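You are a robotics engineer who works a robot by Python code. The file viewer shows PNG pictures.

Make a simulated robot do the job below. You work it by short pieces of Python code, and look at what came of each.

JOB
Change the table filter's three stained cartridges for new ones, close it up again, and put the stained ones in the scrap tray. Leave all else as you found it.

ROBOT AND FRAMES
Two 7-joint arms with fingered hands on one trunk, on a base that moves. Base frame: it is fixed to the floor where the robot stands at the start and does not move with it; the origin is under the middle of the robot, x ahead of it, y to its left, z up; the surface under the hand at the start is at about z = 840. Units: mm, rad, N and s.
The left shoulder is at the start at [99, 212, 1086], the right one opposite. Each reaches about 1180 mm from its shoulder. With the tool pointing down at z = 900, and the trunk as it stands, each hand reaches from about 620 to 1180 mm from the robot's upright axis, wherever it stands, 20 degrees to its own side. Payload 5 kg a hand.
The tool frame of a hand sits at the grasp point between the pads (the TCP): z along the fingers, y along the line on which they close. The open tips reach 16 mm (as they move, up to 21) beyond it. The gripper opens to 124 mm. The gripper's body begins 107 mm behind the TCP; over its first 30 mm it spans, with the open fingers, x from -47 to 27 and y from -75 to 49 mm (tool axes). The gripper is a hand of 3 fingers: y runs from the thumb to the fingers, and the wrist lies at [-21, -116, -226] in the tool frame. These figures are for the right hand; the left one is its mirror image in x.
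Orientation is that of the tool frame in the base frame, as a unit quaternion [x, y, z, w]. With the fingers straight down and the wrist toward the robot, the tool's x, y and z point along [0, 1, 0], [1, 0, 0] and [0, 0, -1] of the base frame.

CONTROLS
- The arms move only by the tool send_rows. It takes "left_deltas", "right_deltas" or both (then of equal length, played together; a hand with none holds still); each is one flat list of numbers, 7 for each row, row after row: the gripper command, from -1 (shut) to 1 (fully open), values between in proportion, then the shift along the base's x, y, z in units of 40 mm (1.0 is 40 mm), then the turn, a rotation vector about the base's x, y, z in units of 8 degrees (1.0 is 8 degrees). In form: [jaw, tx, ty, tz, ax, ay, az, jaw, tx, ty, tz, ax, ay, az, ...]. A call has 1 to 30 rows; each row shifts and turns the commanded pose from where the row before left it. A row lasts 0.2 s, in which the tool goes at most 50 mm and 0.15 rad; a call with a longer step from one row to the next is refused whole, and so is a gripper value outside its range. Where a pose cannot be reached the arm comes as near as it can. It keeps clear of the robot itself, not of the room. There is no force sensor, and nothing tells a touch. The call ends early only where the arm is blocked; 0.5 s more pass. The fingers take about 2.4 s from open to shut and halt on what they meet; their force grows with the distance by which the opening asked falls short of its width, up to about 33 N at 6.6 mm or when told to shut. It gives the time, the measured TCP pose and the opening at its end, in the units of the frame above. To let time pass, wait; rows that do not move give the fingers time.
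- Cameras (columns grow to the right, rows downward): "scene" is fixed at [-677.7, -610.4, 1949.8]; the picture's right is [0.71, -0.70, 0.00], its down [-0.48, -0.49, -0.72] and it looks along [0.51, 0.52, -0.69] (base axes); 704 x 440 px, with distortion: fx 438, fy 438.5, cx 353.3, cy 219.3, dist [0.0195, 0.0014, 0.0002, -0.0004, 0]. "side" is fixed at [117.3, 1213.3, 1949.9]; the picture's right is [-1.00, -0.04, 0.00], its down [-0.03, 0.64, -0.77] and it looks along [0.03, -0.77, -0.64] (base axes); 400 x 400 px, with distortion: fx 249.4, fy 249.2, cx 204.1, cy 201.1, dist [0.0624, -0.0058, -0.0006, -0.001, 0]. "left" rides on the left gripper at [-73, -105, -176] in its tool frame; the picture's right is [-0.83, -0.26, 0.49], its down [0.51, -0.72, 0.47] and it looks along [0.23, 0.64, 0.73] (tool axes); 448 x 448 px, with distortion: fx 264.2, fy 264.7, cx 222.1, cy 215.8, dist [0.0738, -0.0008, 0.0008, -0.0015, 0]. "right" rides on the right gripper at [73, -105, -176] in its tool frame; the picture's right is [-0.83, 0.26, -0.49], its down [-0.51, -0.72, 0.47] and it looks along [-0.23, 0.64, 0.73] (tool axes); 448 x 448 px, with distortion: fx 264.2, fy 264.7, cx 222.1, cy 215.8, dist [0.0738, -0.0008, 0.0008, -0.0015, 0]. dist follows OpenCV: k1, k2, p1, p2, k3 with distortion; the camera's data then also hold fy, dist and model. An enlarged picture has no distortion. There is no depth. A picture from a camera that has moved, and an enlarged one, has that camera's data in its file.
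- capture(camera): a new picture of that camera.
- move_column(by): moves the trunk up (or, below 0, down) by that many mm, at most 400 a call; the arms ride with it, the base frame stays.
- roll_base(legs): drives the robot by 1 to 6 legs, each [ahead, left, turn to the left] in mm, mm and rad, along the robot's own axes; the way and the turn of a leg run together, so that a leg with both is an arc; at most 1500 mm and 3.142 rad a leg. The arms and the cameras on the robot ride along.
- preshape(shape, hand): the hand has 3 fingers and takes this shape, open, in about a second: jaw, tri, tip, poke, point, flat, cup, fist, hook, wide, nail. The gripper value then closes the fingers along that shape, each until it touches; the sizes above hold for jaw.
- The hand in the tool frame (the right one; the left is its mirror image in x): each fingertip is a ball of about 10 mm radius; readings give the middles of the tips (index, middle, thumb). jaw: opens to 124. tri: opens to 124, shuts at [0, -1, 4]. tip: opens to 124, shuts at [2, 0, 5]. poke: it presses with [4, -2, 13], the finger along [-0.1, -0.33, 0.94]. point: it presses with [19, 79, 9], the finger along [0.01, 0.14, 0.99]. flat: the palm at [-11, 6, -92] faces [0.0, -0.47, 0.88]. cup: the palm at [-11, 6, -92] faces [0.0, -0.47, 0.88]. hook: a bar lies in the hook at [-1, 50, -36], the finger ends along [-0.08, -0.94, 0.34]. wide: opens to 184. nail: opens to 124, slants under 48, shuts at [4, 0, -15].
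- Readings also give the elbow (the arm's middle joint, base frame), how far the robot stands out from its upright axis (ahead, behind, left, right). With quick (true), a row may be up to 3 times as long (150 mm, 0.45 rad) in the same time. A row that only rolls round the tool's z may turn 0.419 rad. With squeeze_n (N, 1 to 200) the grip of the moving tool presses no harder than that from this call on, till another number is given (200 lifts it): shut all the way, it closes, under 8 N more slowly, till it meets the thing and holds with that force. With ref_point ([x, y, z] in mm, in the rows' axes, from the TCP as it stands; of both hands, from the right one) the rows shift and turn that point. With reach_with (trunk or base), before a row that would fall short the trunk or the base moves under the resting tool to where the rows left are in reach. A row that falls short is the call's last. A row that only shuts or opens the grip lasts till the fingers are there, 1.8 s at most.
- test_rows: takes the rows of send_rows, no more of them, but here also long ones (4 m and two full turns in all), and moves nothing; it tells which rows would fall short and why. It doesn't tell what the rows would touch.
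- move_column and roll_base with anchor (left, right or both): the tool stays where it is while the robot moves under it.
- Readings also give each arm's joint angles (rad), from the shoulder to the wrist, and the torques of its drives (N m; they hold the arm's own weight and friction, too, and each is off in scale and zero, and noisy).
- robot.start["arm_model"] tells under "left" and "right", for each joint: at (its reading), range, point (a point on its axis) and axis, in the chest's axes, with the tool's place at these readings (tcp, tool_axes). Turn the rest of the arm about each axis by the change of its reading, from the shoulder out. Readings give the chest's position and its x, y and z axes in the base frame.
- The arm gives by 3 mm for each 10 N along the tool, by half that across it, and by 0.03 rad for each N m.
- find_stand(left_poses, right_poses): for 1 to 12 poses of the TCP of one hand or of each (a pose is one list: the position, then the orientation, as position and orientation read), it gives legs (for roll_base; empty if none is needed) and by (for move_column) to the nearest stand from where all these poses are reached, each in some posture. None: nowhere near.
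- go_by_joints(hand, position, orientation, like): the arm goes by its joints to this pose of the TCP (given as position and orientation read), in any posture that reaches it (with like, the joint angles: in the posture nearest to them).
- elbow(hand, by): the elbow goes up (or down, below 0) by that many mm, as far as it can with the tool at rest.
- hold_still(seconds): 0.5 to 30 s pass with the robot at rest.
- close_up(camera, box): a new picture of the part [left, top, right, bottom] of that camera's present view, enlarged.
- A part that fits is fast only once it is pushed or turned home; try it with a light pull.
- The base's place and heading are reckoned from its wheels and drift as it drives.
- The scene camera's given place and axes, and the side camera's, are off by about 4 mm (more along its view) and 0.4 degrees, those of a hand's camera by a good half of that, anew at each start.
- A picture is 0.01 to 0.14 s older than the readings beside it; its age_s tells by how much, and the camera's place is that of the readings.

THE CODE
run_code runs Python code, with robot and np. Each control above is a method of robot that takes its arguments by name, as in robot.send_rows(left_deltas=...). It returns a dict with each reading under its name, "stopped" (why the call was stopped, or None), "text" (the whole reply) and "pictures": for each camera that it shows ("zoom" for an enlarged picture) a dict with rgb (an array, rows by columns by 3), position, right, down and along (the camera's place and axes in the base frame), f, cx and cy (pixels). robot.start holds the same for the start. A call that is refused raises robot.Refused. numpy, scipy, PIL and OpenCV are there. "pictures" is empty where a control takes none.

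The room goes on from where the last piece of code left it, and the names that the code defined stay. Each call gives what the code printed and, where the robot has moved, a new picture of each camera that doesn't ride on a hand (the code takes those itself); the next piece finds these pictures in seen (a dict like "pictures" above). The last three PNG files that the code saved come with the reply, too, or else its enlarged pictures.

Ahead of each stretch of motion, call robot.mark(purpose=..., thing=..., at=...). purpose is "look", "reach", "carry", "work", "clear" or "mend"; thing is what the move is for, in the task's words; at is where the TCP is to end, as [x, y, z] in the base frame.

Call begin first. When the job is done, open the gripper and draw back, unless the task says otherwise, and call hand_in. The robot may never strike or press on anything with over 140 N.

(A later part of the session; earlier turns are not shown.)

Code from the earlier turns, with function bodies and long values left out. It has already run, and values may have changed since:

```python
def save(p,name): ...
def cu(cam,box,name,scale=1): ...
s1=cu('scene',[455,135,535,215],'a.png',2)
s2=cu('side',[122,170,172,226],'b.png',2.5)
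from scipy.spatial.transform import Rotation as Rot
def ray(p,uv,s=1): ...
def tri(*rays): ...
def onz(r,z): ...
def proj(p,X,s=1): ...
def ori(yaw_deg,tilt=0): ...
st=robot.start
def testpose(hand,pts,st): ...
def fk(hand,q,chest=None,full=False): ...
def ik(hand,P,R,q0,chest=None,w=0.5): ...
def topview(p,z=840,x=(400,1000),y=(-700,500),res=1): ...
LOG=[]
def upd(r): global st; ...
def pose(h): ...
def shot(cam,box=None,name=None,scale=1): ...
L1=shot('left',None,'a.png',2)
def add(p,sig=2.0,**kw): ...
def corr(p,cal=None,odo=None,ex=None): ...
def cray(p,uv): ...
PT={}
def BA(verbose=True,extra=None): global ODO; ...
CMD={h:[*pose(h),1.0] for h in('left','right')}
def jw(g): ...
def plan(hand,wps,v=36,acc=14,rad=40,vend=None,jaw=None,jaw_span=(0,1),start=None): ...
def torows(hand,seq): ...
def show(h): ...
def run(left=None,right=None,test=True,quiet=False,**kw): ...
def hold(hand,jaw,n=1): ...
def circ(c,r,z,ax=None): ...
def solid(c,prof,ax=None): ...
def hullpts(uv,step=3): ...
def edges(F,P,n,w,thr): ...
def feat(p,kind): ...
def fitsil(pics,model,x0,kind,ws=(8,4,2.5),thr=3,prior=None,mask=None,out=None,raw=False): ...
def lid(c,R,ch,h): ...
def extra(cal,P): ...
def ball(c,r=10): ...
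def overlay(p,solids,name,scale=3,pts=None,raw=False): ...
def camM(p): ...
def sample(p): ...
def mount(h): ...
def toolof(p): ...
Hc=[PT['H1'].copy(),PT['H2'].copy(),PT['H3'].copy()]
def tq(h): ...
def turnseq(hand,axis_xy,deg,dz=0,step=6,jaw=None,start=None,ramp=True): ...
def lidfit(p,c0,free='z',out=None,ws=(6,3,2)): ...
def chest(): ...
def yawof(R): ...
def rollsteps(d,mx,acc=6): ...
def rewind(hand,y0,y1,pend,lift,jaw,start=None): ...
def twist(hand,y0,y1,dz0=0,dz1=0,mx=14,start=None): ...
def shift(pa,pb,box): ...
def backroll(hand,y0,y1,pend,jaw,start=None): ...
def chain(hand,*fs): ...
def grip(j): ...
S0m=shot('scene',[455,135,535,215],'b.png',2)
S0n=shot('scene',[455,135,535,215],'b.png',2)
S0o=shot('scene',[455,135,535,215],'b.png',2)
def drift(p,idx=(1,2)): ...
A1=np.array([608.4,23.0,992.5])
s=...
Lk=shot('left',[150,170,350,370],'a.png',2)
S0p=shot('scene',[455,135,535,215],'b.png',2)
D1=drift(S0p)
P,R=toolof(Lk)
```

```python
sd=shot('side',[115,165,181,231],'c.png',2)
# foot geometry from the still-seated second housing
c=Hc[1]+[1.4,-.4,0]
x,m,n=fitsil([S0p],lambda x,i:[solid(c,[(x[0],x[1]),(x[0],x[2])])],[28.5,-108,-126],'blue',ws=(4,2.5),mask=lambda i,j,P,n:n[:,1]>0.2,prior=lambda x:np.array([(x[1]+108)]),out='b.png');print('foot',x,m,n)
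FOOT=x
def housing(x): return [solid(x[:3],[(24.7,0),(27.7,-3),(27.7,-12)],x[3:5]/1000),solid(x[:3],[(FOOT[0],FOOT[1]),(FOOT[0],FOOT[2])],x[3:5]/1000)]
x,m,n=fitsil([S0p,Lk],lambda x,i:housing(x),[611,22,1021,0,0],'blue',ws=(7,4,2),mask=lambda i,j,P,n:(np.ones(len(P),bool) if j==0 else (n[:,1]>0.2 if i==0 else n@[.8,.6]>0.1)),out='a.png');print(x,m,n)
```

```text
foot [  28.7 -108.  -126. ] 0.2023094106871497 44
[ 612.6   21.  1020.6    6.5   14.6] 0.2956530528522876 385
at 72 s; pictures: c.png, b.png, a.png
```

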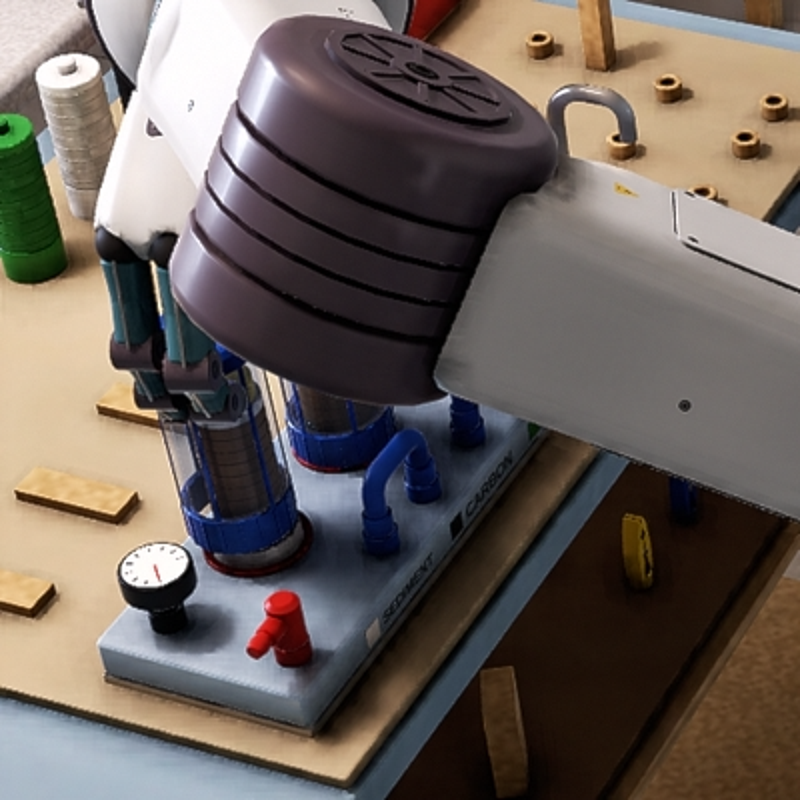

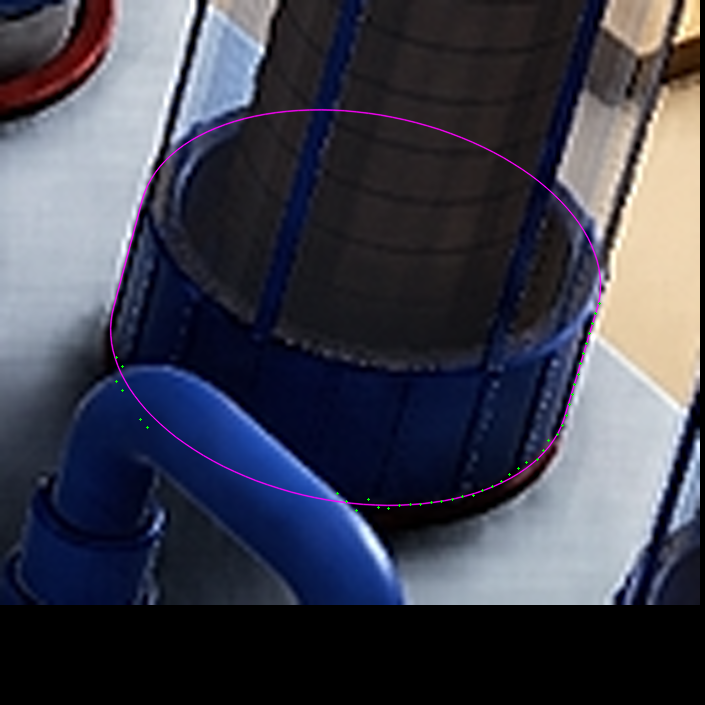

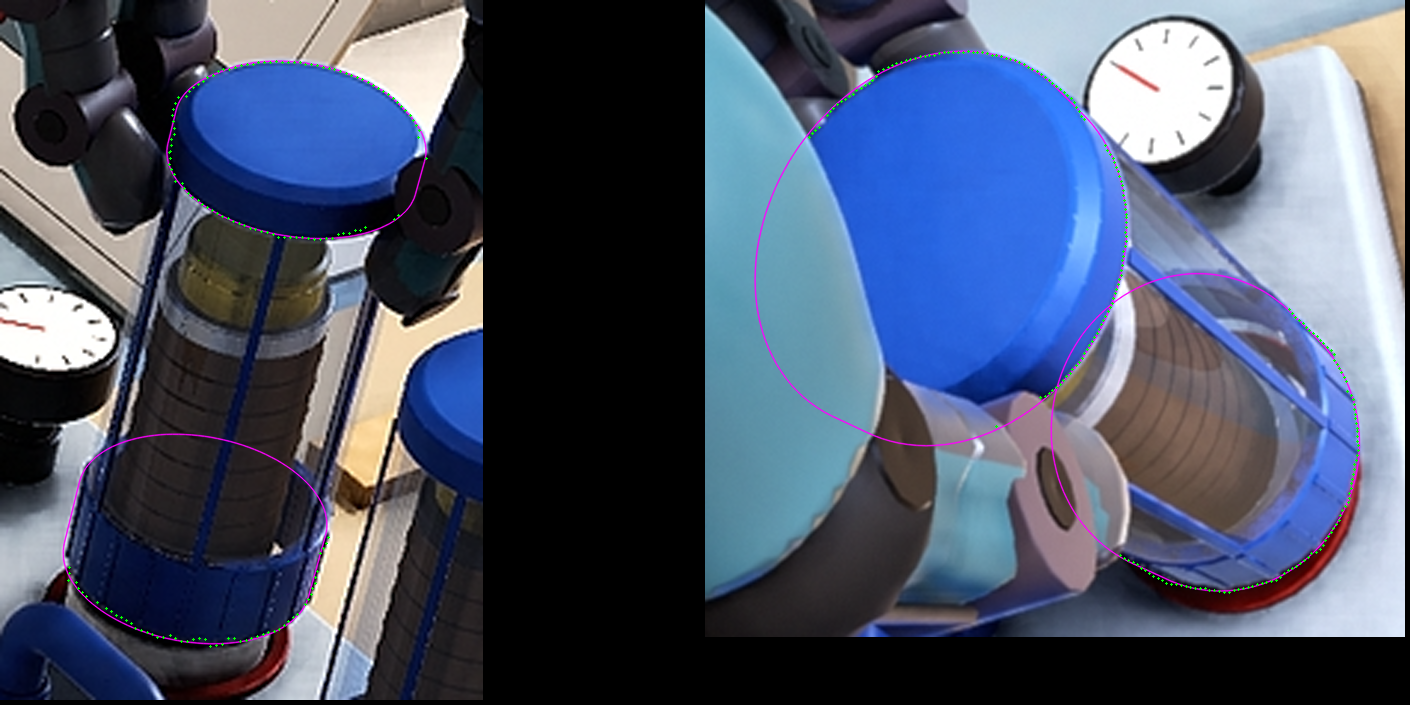

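```python
print([onz(cray(L1,uv),840) for uv in [(215,848),(720,878),(262,605),(627,542),(440,577)]])
def inhand(hand,x,L=126):
    P,R=CMD[hand][:2];B=x[:3]+Rot.from_rotvec([x[3]/1000,x[4]/1000,0]).apply([0,0,-L]);return R.inv().apply(B-P)
b1=inhand('left',x);print(b1)
def planpt(hand,b,wps,start=None,**kw):
    c=CMD[hand] if start is None else start
    s=plan(hand,wps,start=(c[0]+c[1].apply(b),c[1],c[2]),**kw)
    return [(p-R.apply(b),R,j) for p,R,j in s]
Cx=[Hc[0]+[1.8,-.6,0],Hc[1]+[1.4,-.4,0],Hc[2]+[1.0,-.2,0]]
PARK=[np.array([735,375.]),np.array([707,285.]),np.array([680,195.])]
c=Cx[0][:2]
s=planpt('left',b1,[([*c,905],ori(84),12),([*c,1030],ori(40),28),([*PARK[0],1010],ori(-17),40),([*PARK[0],865],None,30),([*PARK[0],846],None,10)],rad=[8,22,70,10])
print(len(s));print(np.array([p+R.apply(b1) for p,R,j in s]))
print(robot.test_rows(left_deltas=sum(torows('left',s[:30]),[]))['text'])
```

```text
[array([672.7, 620.6, 840. ]), array([535.2, 173.9, 840. ]), array([895.5, 555.1, 840. ]), array([754.5, 118.5, 840. ]), array([811.3, 308.3, 840. ])]
[ -2.4  -1.1 110.4]
28
[[ 610.2   22.1  898. ]
 [ 609.2   22.6  903.9]
 [ 608.9   22.8  913.3]
 [ 608.9   22.8  928.1]
 [ 608.9   22.8  943.2]
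 [ 608.9   22.8  958.3]
 [ 608.9   22.8  973.3]
 [ 608.9   22.8  988.4]
 [ 608.9   22.8 1003.5]
 [ 608.9   22.8 1018.6]
 [ 612.2   31.9 1028.1]
 [ 623.9   64.6 1027.6]
 [ 637.2  101.9 1025.5]
 [ 650.6  139.2 1023.4]
 [ 663.9  176.5 1021.3]
 [ 677.3  213.8 1019.2]
 [ 690.7  251.1 1017. ]
 [ 704.   288.4 1014.9]
 [ 717.   324.7 1011.7]
 [ 726.7  351.7  999.9]
 [ 731.7  365.8  983.1]
 [ 734.4  373.3  960.8]
 [ 735.   375.   932.8]
 [ 735.   375.   903. ]
 [ 735.   375.   876.3]
 [ 735.   375.   862.2]
 [ 735.   375.   852.3]
 [ 735.   375.   846. ]]
every row is in reach
left fingertips at the last pose, as now bent (base frame): [[765.0, 360.0, 952.0], [766.0, 385.0, 952.0], [700.0, 385.0, 953.0]]
at 72 s; pictures: scene, side
```

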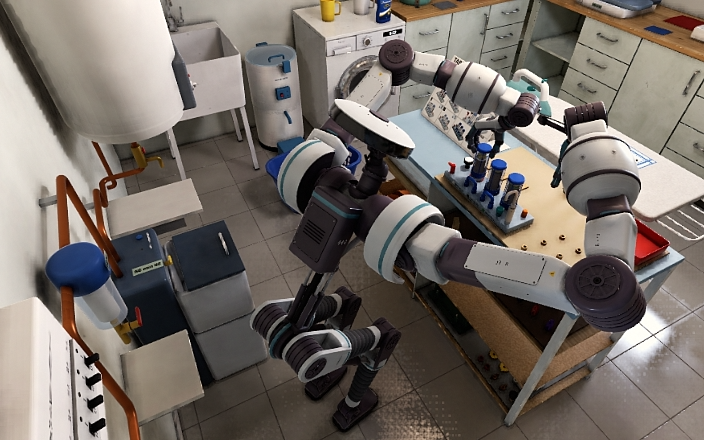

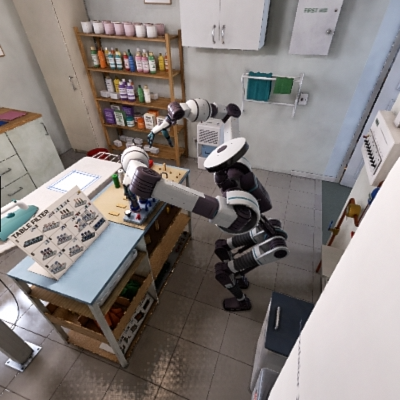

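```python
PARK=[np.array([715,380.]),np.array([688,290.]),np.array([661,200.])]
s=planpt('left',b1,[([*c,905],ori(84),12),([*c,1036],ori(40),28),([*PARK[0],1010],ori(-17),40),([*PARK[0],858],None,30),([*PARK[0],838.5],None,8)],rad=[8,22,70,10])
robot.mark(purpose='carry',thing='sediment housing',at=[float(a) for a in s[-1][0]])
r=run(left=s,squeeze_n=18)
Lp=shot('left',[150,170,350,370],'a.png',2);sample(Lp)
S0q=shot('scene',[455,135,535,215],'b.png',2)
Sp=shot('scene',[395,95,475,175],'c.png',2)
```

```text
left t 78.6 pos [717.8 381.1 950.7] err [ 1.1 -0.9  1.8] rot err mrad [ 0.8 -4.4  0.1] gap 43.4 tips [[-8.9, 33.6, 4.9], [15.6, 28.5, 5.1], [-1.9, -36.6, 4.2]] 
   q [2.353, 1.075, -1.573, 1.758, 1.401, -1.087, 0.442] tq [38.81, -6.59, 19.69, -0.42, 0.35, 1.75, -0.24] elbow [247.0, 688.0, 1123.1]
at 79 s; pictures: scene, side, a.png, b.png, c.png
```

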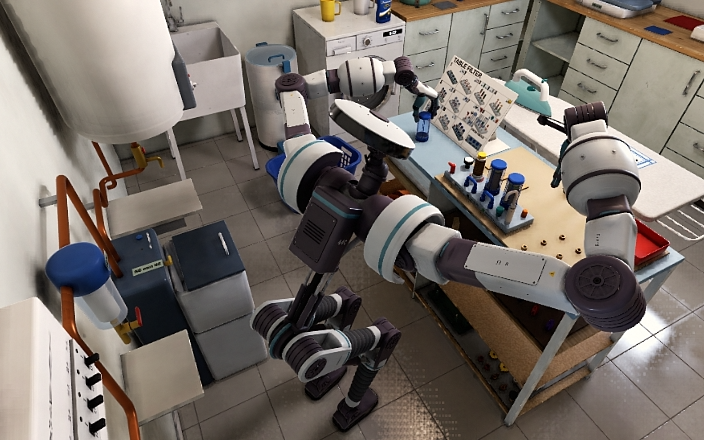

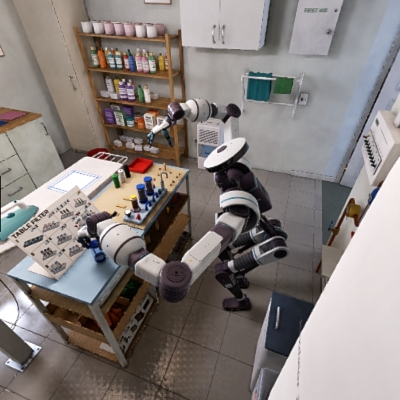

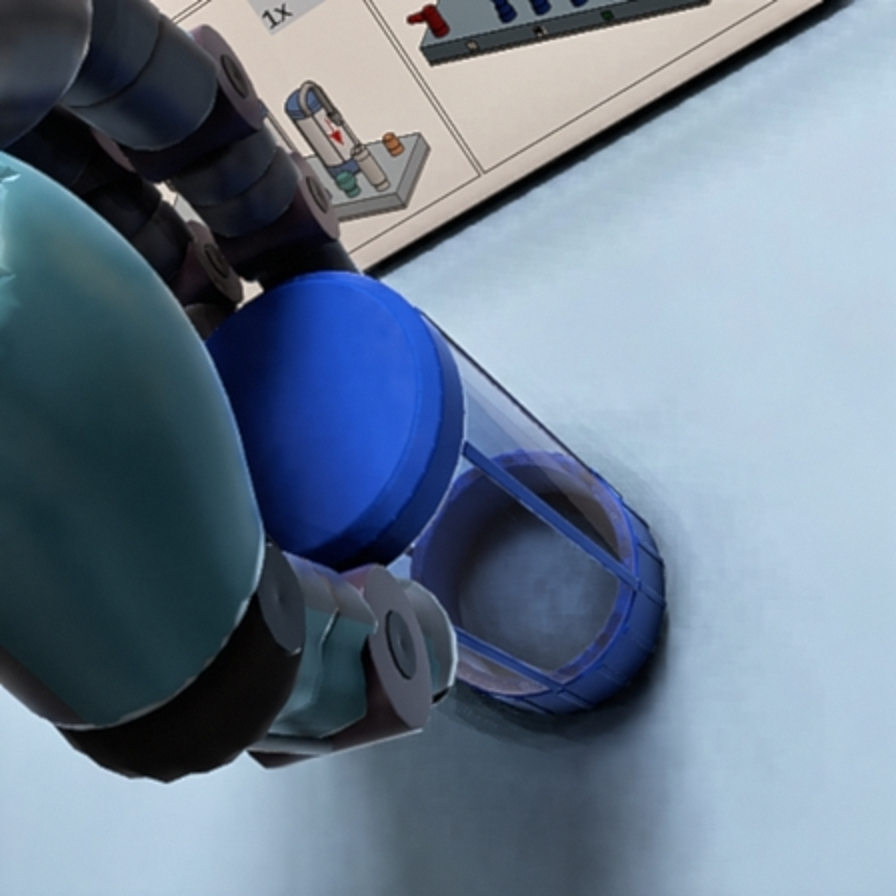

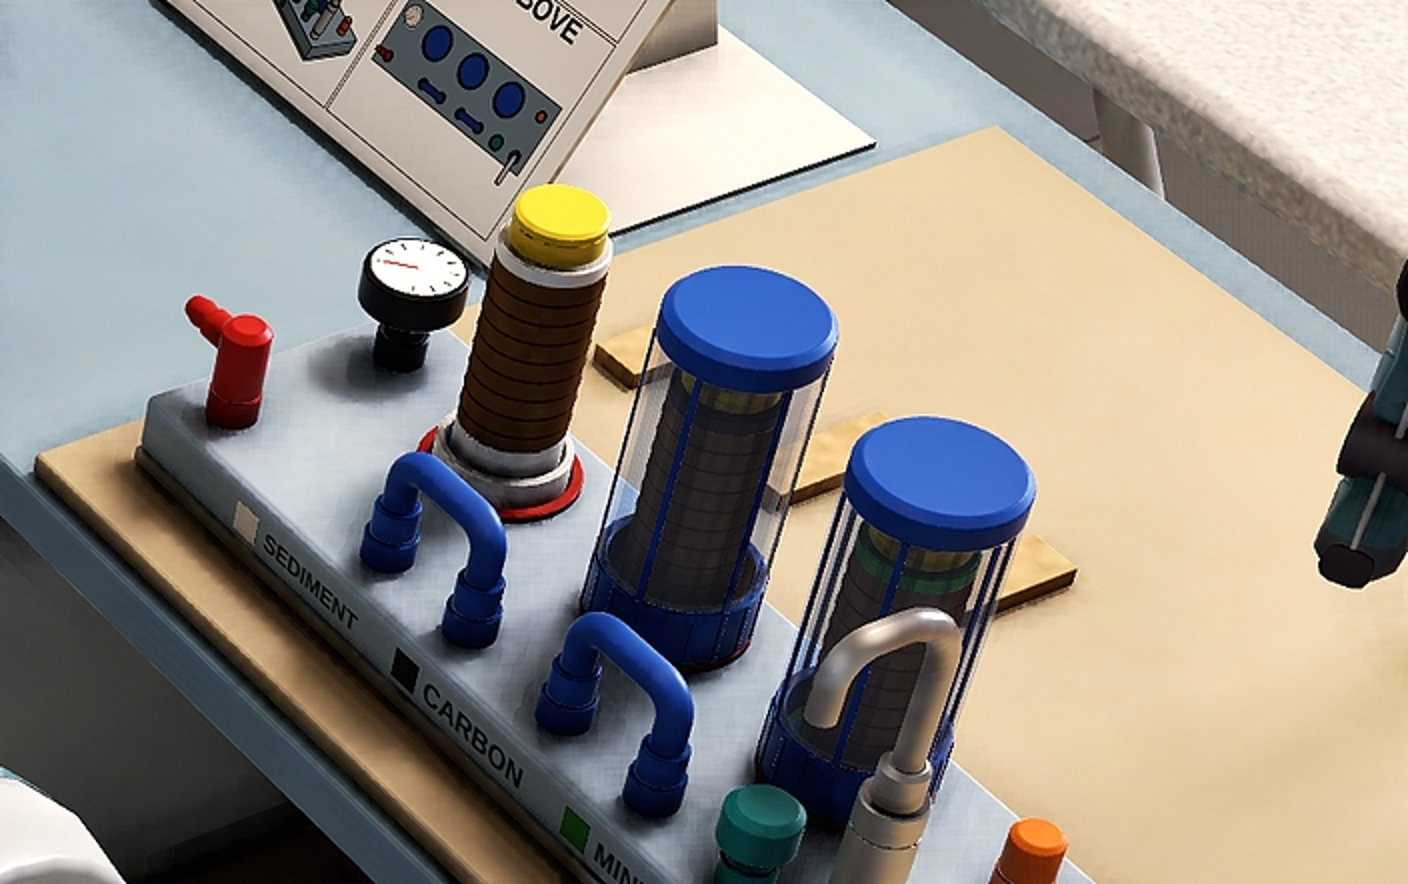

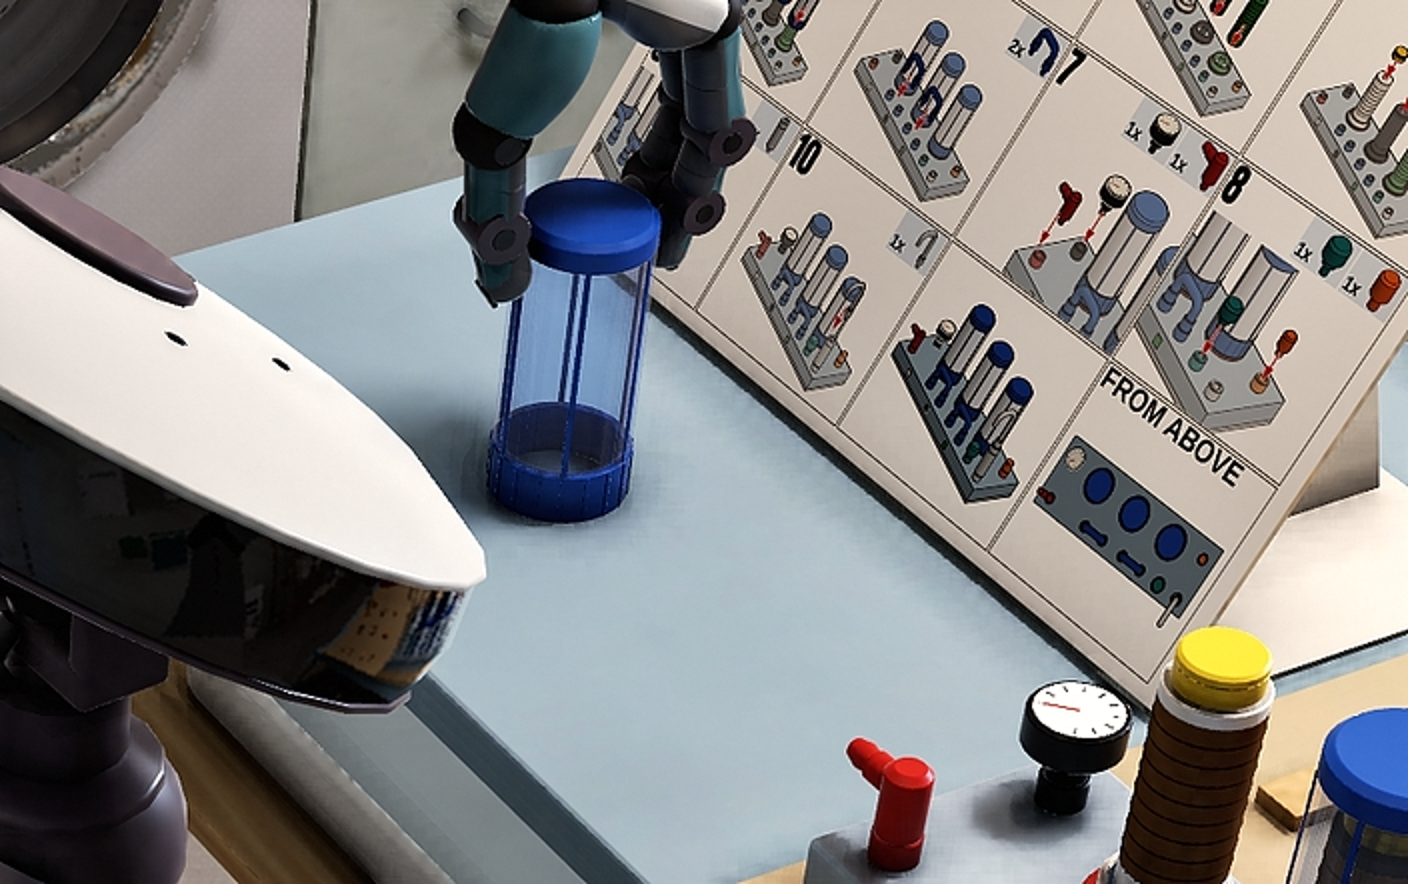

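```python
PKcmd=[list(CMD['left'])]
print('spout',tri(cray(s1,(932,690)),cray(s2,(752,110))),tri(cray(s1,(905,625)),cray(s2,(790,45))))
A2=np.array([*Cx[1][:2],992.0])
p0=CMD['left'][0]
robot.mark(purpose='reach',thing='carbon housing',at=[float(a) for a in A2])
r=run(left=hold('left',jw(72)),quiet=True)
sl=plan('left',[([p0[0],p0[1],1045],None,30),([*A2[:2],1055],ori(-65),42),(A2,None,18)],rad=[50,22])
sr=plan('right',[([560,-470,1165],ori(0))],v=20,acc=6)
r=run(left=sl,right=sr)
L2a=shot('left',[150,170,350,370],'a.png',2);sample(L2a)
R2=shot('right',None,'b.png',2);sample(R2)
S2a=shot('scene',[455,135,535,215],'c.png',2)
P,R=toolof(L2a);print(P,R.inv().apply(Cx[1]-P))
```

```text
spout (array([ 472.8, -197.3,  992.8]), array([0.6, 0.6])) (array([ 453.1, -190.9, 1026.5]), array([0.1, 0.1]))
left t 84.7 pos [582.8 -63.4 994.3] err [ 0.6 -0.1  2.3] rot err mrad [ 0.4 -2.  -0.7] gap 73.0 tips [[-7.3, 45.3, 5.5], [16.3, 46.7, 5.2], [0.5, -46.5, 3.5]] 
   q [2.368, 0.48, -1.484, 1.829, 1.597, -1.061, 0.262] tq [46.03, -3.1, 19.62, -1.79, 0.38, 1.93, -0.37] elbow [431.8, 468.5, 1160.5]
right t 84.7 pos [ 561.2 -470.7 1164.5] err [ 1.2 -0.7 -0.5] rot err mrad [0.  0.  2.8] gap 123.5 tips [[8.5, 70.8, 4.0], [-15.9, 71.7, 5.9], [0.2, -71.9, 1.7]] 
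   q [0.621, 1.922, 0.367, 1.745, 1.803, -1.216, 0.307] tq [21.1, 42.7, 15.4, -7.58, -0.21, 1.13, -0.16] elbow [31.5, -587.0, 1260.9]
[583.1 -62.8 994.1] [ -1.1   0.2 -11.8]
at 85 s; pictures: scene, side, a.png, b.png, c.png
```

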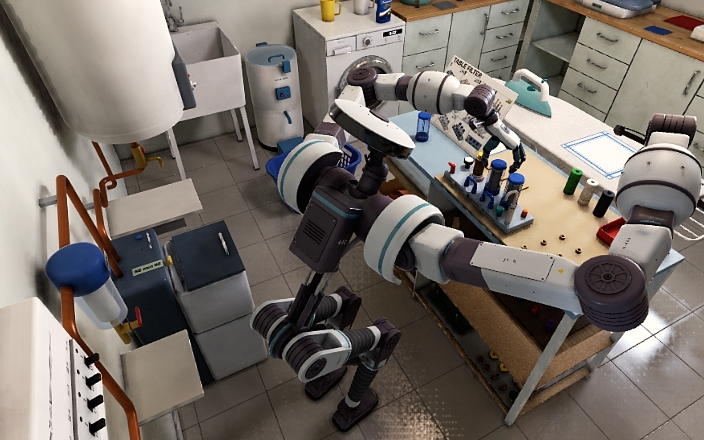

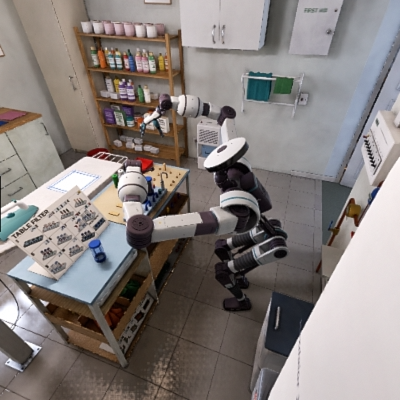

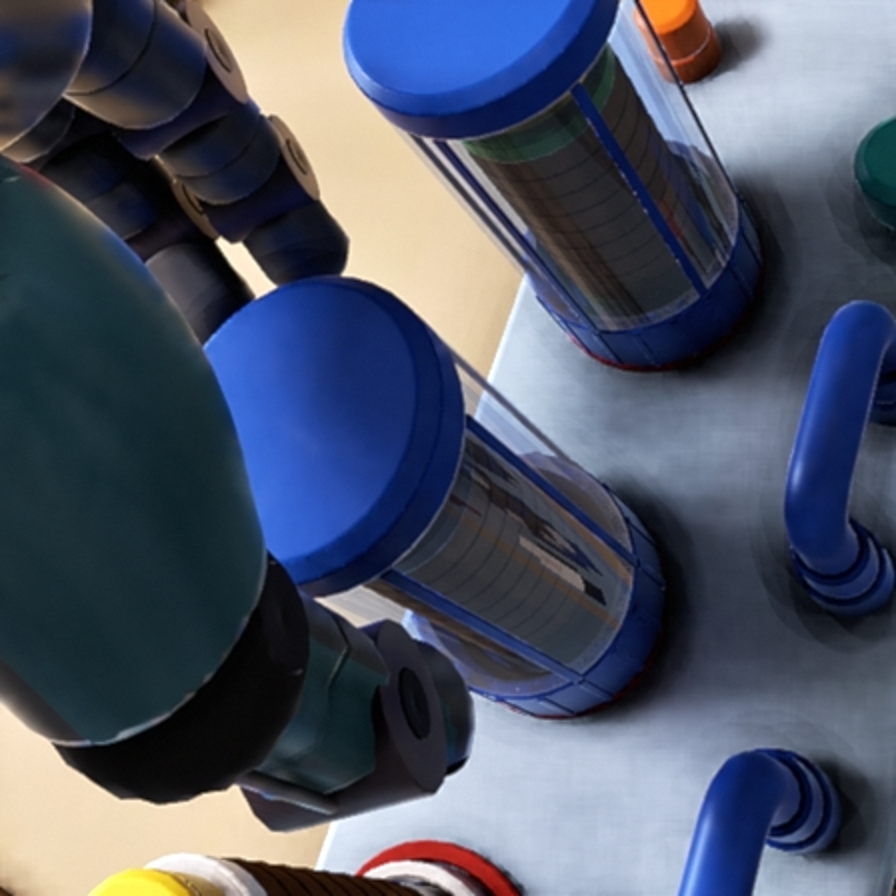

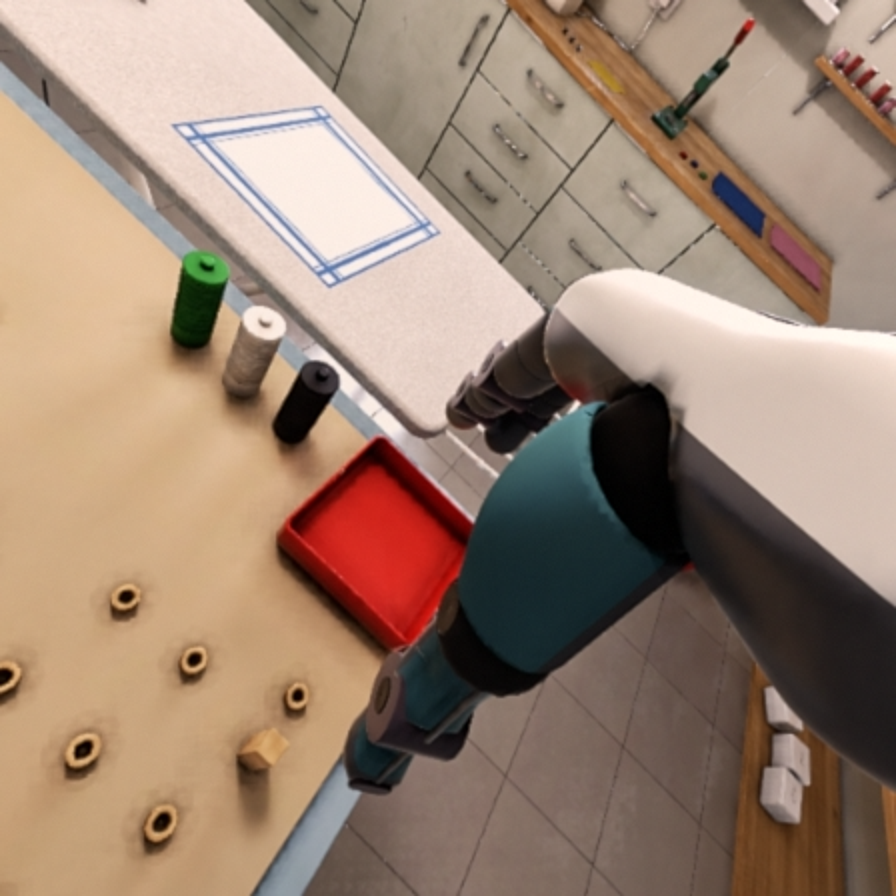

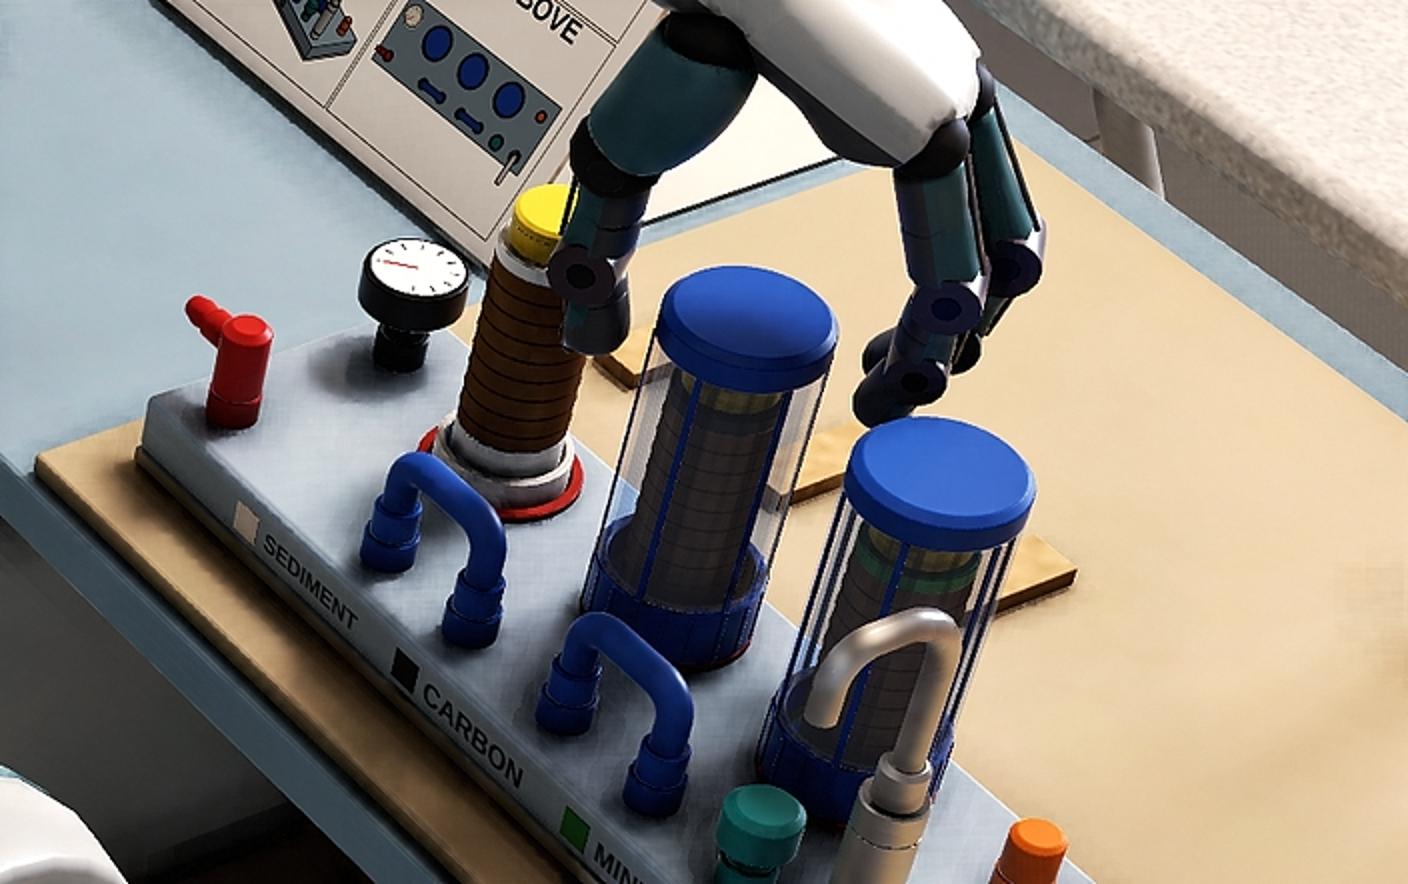

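```python
robot.mark(purpose='work',thing='carbon housing',at=[float(a) for a in A2+[0,0,12]])
s=chain('left',grip(-1),lambda c:twist('left',-65,95,0.5,1,mx=14,start=c))
r=run(left=s,squeeze_n=24)
Lk=shot('left',[150,170,350,370],'a.png',2);sample(Lk)
S2b=shot('scene',[455,135,535,215],'b.png',2)
d3=lidfit(S2b,Cx[2],'xy')-Cx[2][:2];print('drift',d3,'lid',lidfit(S2b,Cx[1]+[0,0,1.3])-Cx[1][2])
P,R=toolof(Lk);print(P,R.inv().apply(Cx[1]-P))
```

```text
left t 89.0 pos [576.8 -62.3 995.2] err [-5.4  1.   1.7] rot err mrad [ 6.2 -3.7 -3.2] gap 42.0 tips [[-8.4, 33.0, 5.0], [16.5, 28.9, 4.8], [1.1, -37.1, 2.7]] 
   q [2.672, -0.037, -1.88, 1.405, 1.979, -2.002, 2.95] tq [48.27, 8.23, 13.23, -12.59, -3.05, 1.05, 0.25] elbow [424.3, 231.5, 1292.9]
drift [ 0.2 -0.1] lid 1.3295682679764695
[577.4 -62.4 996.8] [-4.6 -1.3 -9.2]
at 89 s; pictures: scene, side, a.png, b.png
```

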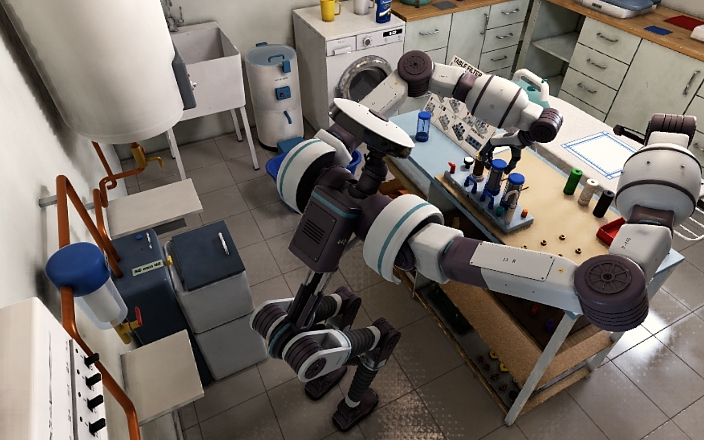

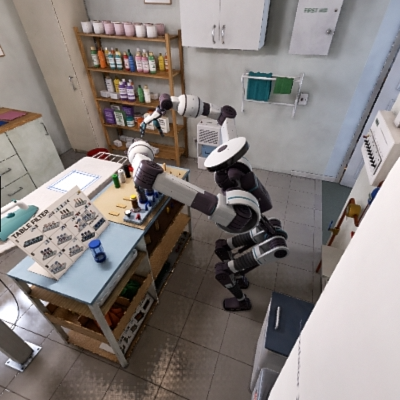

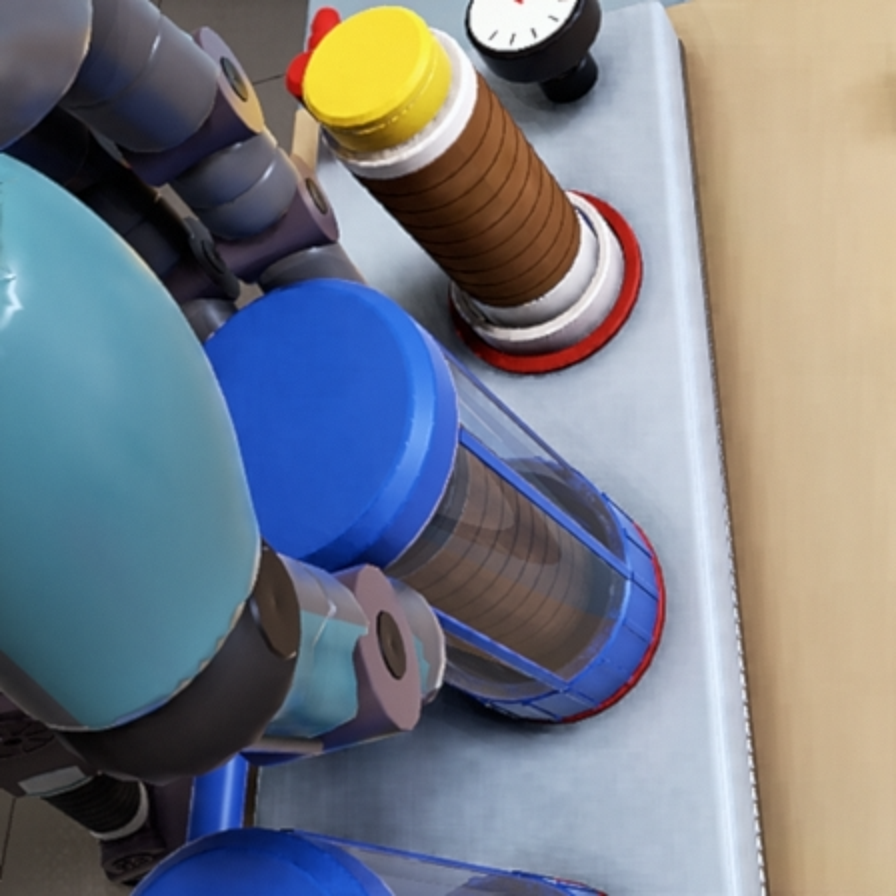

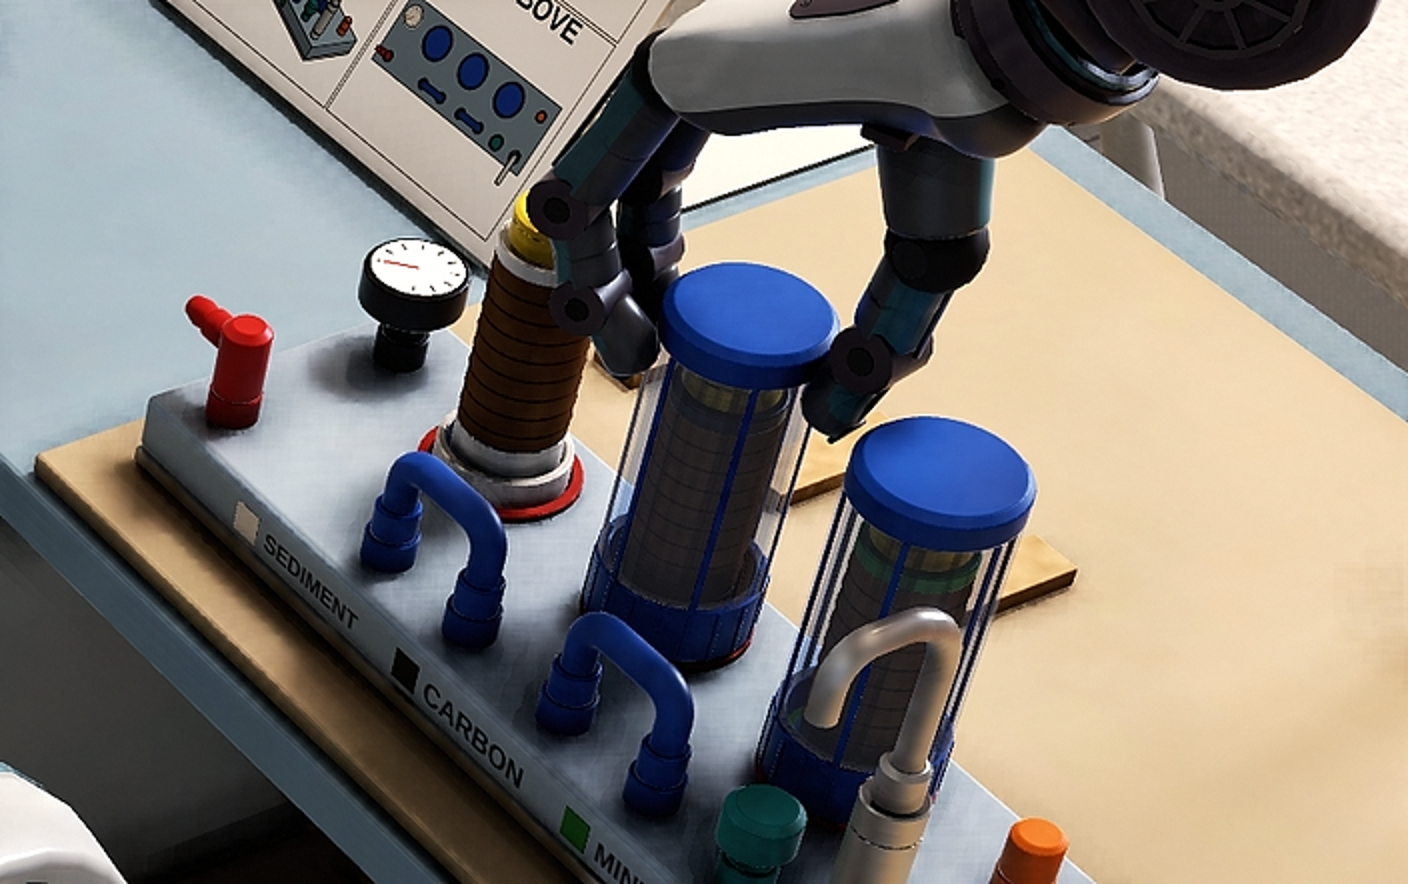

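```python
def fith(p,c0,free_tilt=False,out=None,ws=(8,4,2)):
    mk=lambda i,j,P,n:(np.ones(len(P),bool) if j==0 else (n[:,1]>0.2 if p['cam'] in('scene','side') else n@[.8,.6]>0.1))
    x,m,n=fitsil([p],lambda x,i:housing(np.r_[x[:2],c0[2],x[2:4]]),[c0[0],c0[1],0,0],'blue',ws=ws,mask=mk,out=out,prior=lambda x:x[2:4]/30)
    return x
for nm,p,z in [('open',L2a,0),('end',Lk,1.3)]:
    x=fith(p,Cx[1]+[0,0,z],out='a.png' if nm=='end' else None);P,R=toolof(p);print(nm,x,'in tool',R.inv().apply(np.r_[x[:2],Cx[1][2]+z]-P),'P',P)
print(fith(S2a,Cx[1]),fith(S2b,Cx[1]+[0,0,1.3],out='b.png'))
```

```text
open [582.  -64.   -0.9   5.1] in tool [ -1.5   0.7 -11.9] P [583.1 -62.7 994. ]
end [580.6 -64.8  30.4  27.5] in tool [ -3.   -2.6 -10.5] P [577.4 -62.4 996.8]
[582.2 -63.3   1.1   0.3] [582.2 -63.3   0.2   3.3]
at 89 s; pictures: a.png, b.png
```

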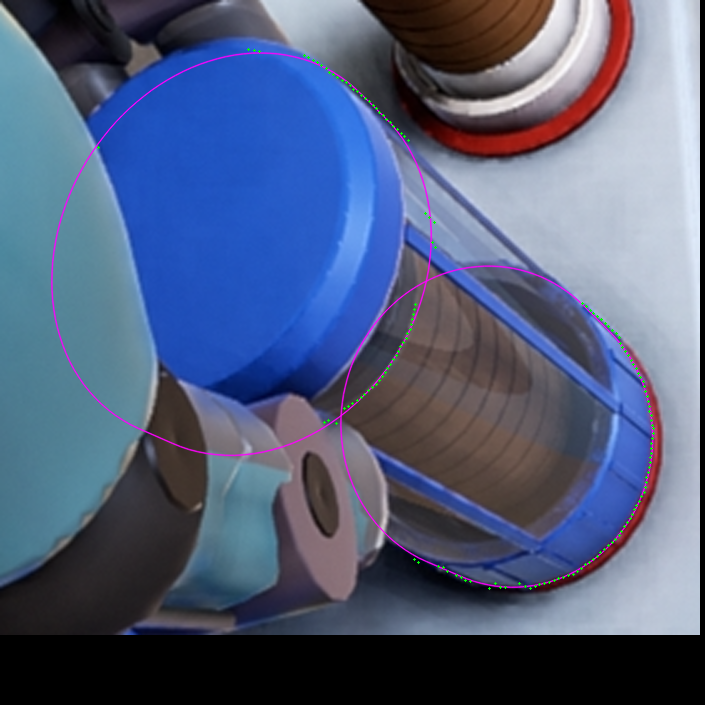

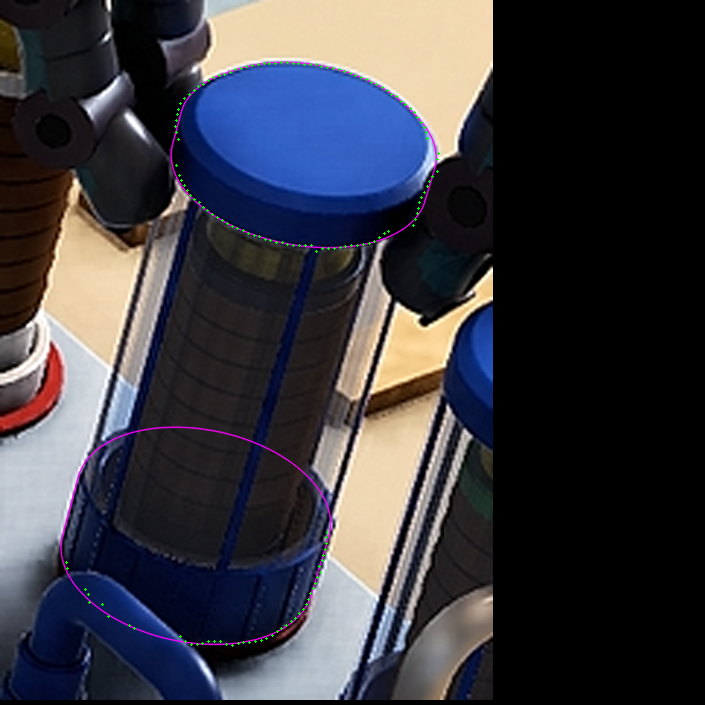

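```python
print(st['text'])
R3=shot('right')
print(R3['position'],R2['position'],(Rot.from_matrix(camM(R3))*Rot.from_matrix(camM(R2)).inv()).as_rotvec()*1000)
for nm,b in dict(cart=(80,120,175,225),rings=(25,285,160,425),cloth=(80,45,225,150),far=(260,10,400,130)).items(): print(nm,shift(R2,R3,b))
for k in ('gstub','rA','rD'): print(k,proj(corr(R3),PT[k])-proj(corr(R2),PT[k]))
a=shot('scene',[250,90,450,430],'a.png',2)
print([shift(robot.start['pictures']['scene'],seen['scene'],(60,180,240,300))])
```

```text
time_s: 89.0
left_position: [576.8, -62.3, 995.2]
left_orientation: [-0.042, 0.999, 0.003, 0.002]
left_finger_gap: 42.0
left_shape: jaw
left_fingertips: [[-8.4, 33.0, 5.0], [16.5, 28.9, 4.8], [1.1, -37.1, 2.7]]
left_joint angles: [2.672, -0.037, -1.88, 1.405, 1.979, -2.002, 2.95]
left_joint torques: [48.27, 8.23, 13.23, -12.59, -3.05, 1.05, 0.25]
left_elbow: [424.3, 231.5, 1292.9]
right_position: [559.2, -469.8, 1165.3]
right_orientation: [0.706, 0.708, 0.001, 0.0]
right_finger_gap: 123.5
right_shape: jaw
right_fingertips: [[8.5, 70.8, 4.0], [-15.9, 71.7, 5.9], [0.2, -71.9, 1.7]]
right_joint angles: [0.618, 1.92, 0.365, 1.747, 1.799, -1.213, 0.309]
right_joint torques: [20.45, 41.95, 15.41, -7.92, -0.34, 1.22, -0.14]
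right_elbow: [32.4, -584.1, 1264.4]
left joints allow a turn about the tool's z of: [5.76, -0.524]
trunk travel left (down, up): [-275.0, 288.0]
robot x, y, heading: [-104.2, 71.5, 0.004]
stands out: [782.0, 298.0, 281.0, 742.0]
chest position: [-22.6, 70.1, 1098.9]
chest axes: [[0.8082, 0.0014, -0.5889], [-0.002, 1.0, -0.0005], [0.5889, 0.0016, 0.8082]]
[ 454.2 -397.4 1341. ] [ 456.  -398.1 1340.8] [-0.9 -1.5  0.2]
cart (array([0.2, 0.2], dtype=float32), 0.997)
rings (array([ 0.4, -0.7], dtype=float32), 0.994)
cloth (array([0.1, 0.3], dtype=float32), 0.994)
far (array([-0.4,  0.5], dtype=float32), 0.982)
gstub [[0.6 0. ]]
rA [[ 0.7 -0.5]]
rD [[ 0.8 -0.9]]
[(array([0., 0.], dtype=float32), 0.994)]
at 89 s; pictures: a.png
```

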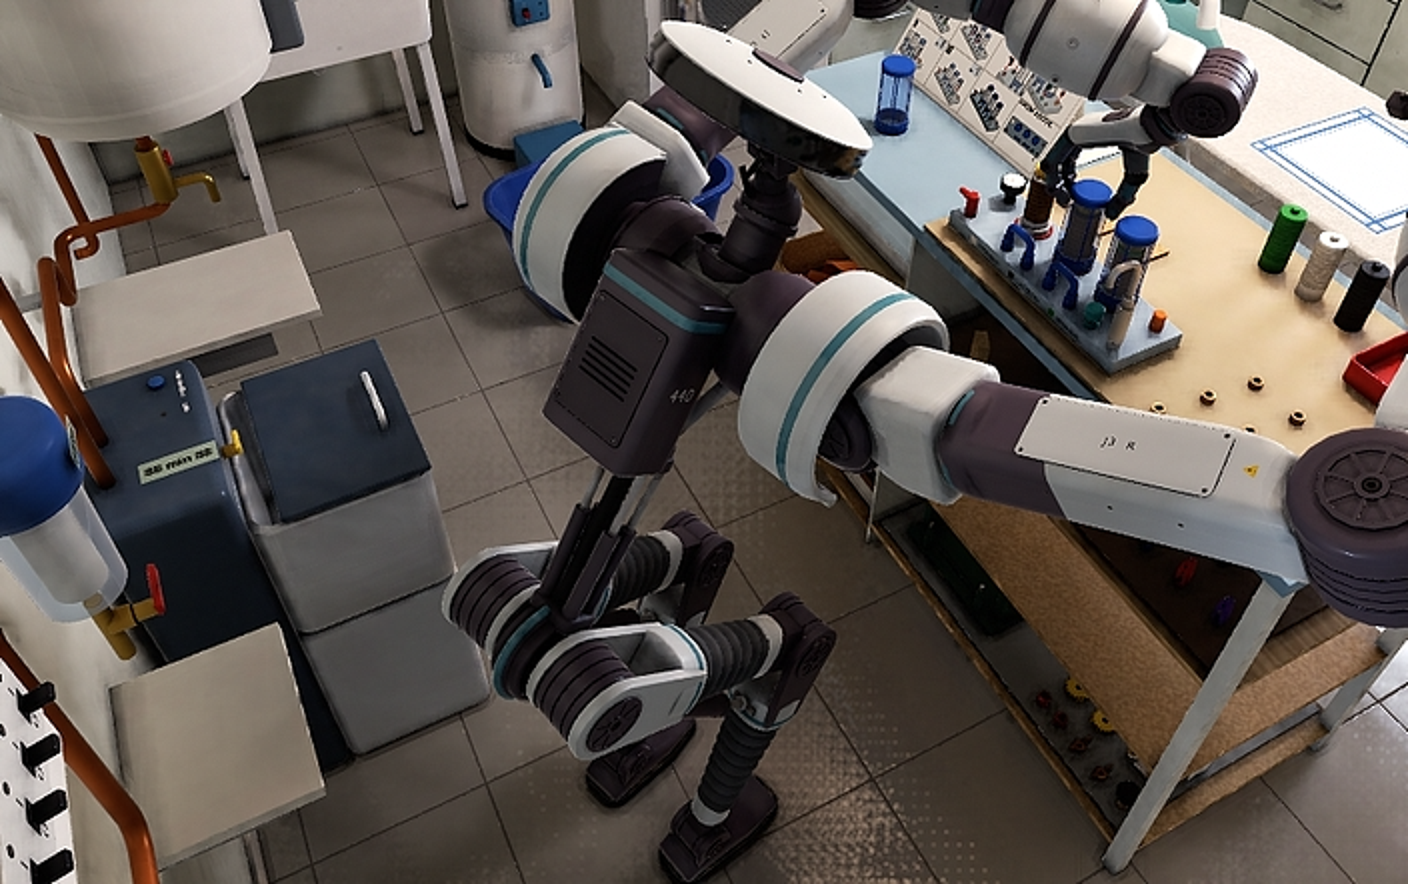

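```python
def fitfoot(p,c0,ws=(12,8,4,2),out=None):
    # start from where the lid is in the hand
    x,m,n=fitsil([p],lambda x,i:housing(np.r_[x[:2],c0[2],0,0]),c0[:2],'blue',ws=ws,mask=lambda i,j,P,n:(n@[.5,-.87]>-.3) if j==0 else n@[.8,.6]>0.3,out=out);return x,m
for k,p in enumerate(LOG):
    if p['cam']=='left' and 'dist' not in p and abs(p['f']-Lk['f'])<1 and abs(p['cx']-Lk['cx'])<1:
        P,R=toolof(p)
        if abs(P[1]-23)<10 or abs(P[1]+63)<10:
            c0=np.r_[P[:2],P[2]+12.5]
            x,m=fitfoot(p,c0)
            print(k,'yaw %.0f'%yawof(R),'P',P,'read',p['tool'][0],'housing',x,'in tool',R.inv().apply(np.r_[x,P[2]]-P)[:2],round(m,2))
```

```text
14 yaw -17 P [608.5  22.  991.6] read [608.5  23.3 992.9] housing [606.7  24. ] in tool [ 1.4 -2.4] 0.44
18 yaw -17 P [609.1  22.7 995.3] read [608.8  22.1 993.5] housing [606.5  24.4] in tool [ 0.9 -2.9] 0.28
23 yaw -5 P [610.   22.2 994. ] read [609.4  23.5 993.6] housing [607.5  23.7] in tool [ 1.3 -2.6] 0.35
25 yaw 33 P [608.7  24.7 993.3] read [608.3  25.3 993.8] housing [606.   24.6] in tool [ 1.4 -2.4] 0.34
27 yaw 63 P [608.3  26.2 994. ] read [607.8  26.6 994.7] housing [605.5  24.6] in tool [ 1.8 -2.6] 0.35
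31 yaw -60 P [606.3  23.3 995.6] read [605.1  22.8 994.8] housing [608.2  22.1] in tool [1. 2.] 0.49
33 yaw 35 P [606.8  21.2 996.4] read [606.8  22.8 996.6] housing [606.3  24. ] in tool [2.7 1.2] 0.35
35 yaw 60 P [606.1  23.3 998. ] read [605.   24.6 997.5] housing [605.6  24. ] in tool [0.8 0.3] 0.33
37 yaw 61 P [605.3  24.3 997.9] read [606.3  23.  999. ] housing [604.5  24.7] in tool [ 0.9 -0. ] 0.34
39 yaw 62 P [ 606.7   24.6 1001.1] read [ 605.9   24.1 1001.4] housing [605.7  23.9] in tool [ 0.5 -1. ] 0.27
41 yaw 62 P [ 608.2   23.6 1003.2] read [ 606.8   24.1 1001.6] housing [607.1  22.4] in tool [ 0.3 -1.5] 0.26
43 yaw 40 P [607.2  25.2 999.3] read [606.5  24.1 999.3] housing [607.9  26.2] in tool [0.3 1.2] 0.34
45 yaw 90 P [ 606.6   25.  1000.6] read [607.   24.1 999.9] housing [605.  26.] in tool [1.6 1.1] 0.42
47 yaw 88 P [ 605.7   22.4 1002.7] read [ 604.6   23.5 1002.5] housing [606.2  23.3] in tool [-0.5  1. ] 0.28
49 yaw 88 P [ 608.7   22.3 1005. ] read [ 608.7   23.8 1005.4] housing [612.1  23. ] in tool [-3.3  0.8] 0.46
55 yaw -65 P [583.1 -62.7 994. ] read [582.8 -63.4 994.3] housing [581.7 -63.7] in tool [-1.7  0.2] 0.41
58 yaw 95 P [577.4 -62.4 996.8] read [576.8 -62.3 995.2] housing [577.9 -61.7] in tool [-0.5  0.6] 0.25
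at 89 s; pictures: none, as the robot has not moved
```

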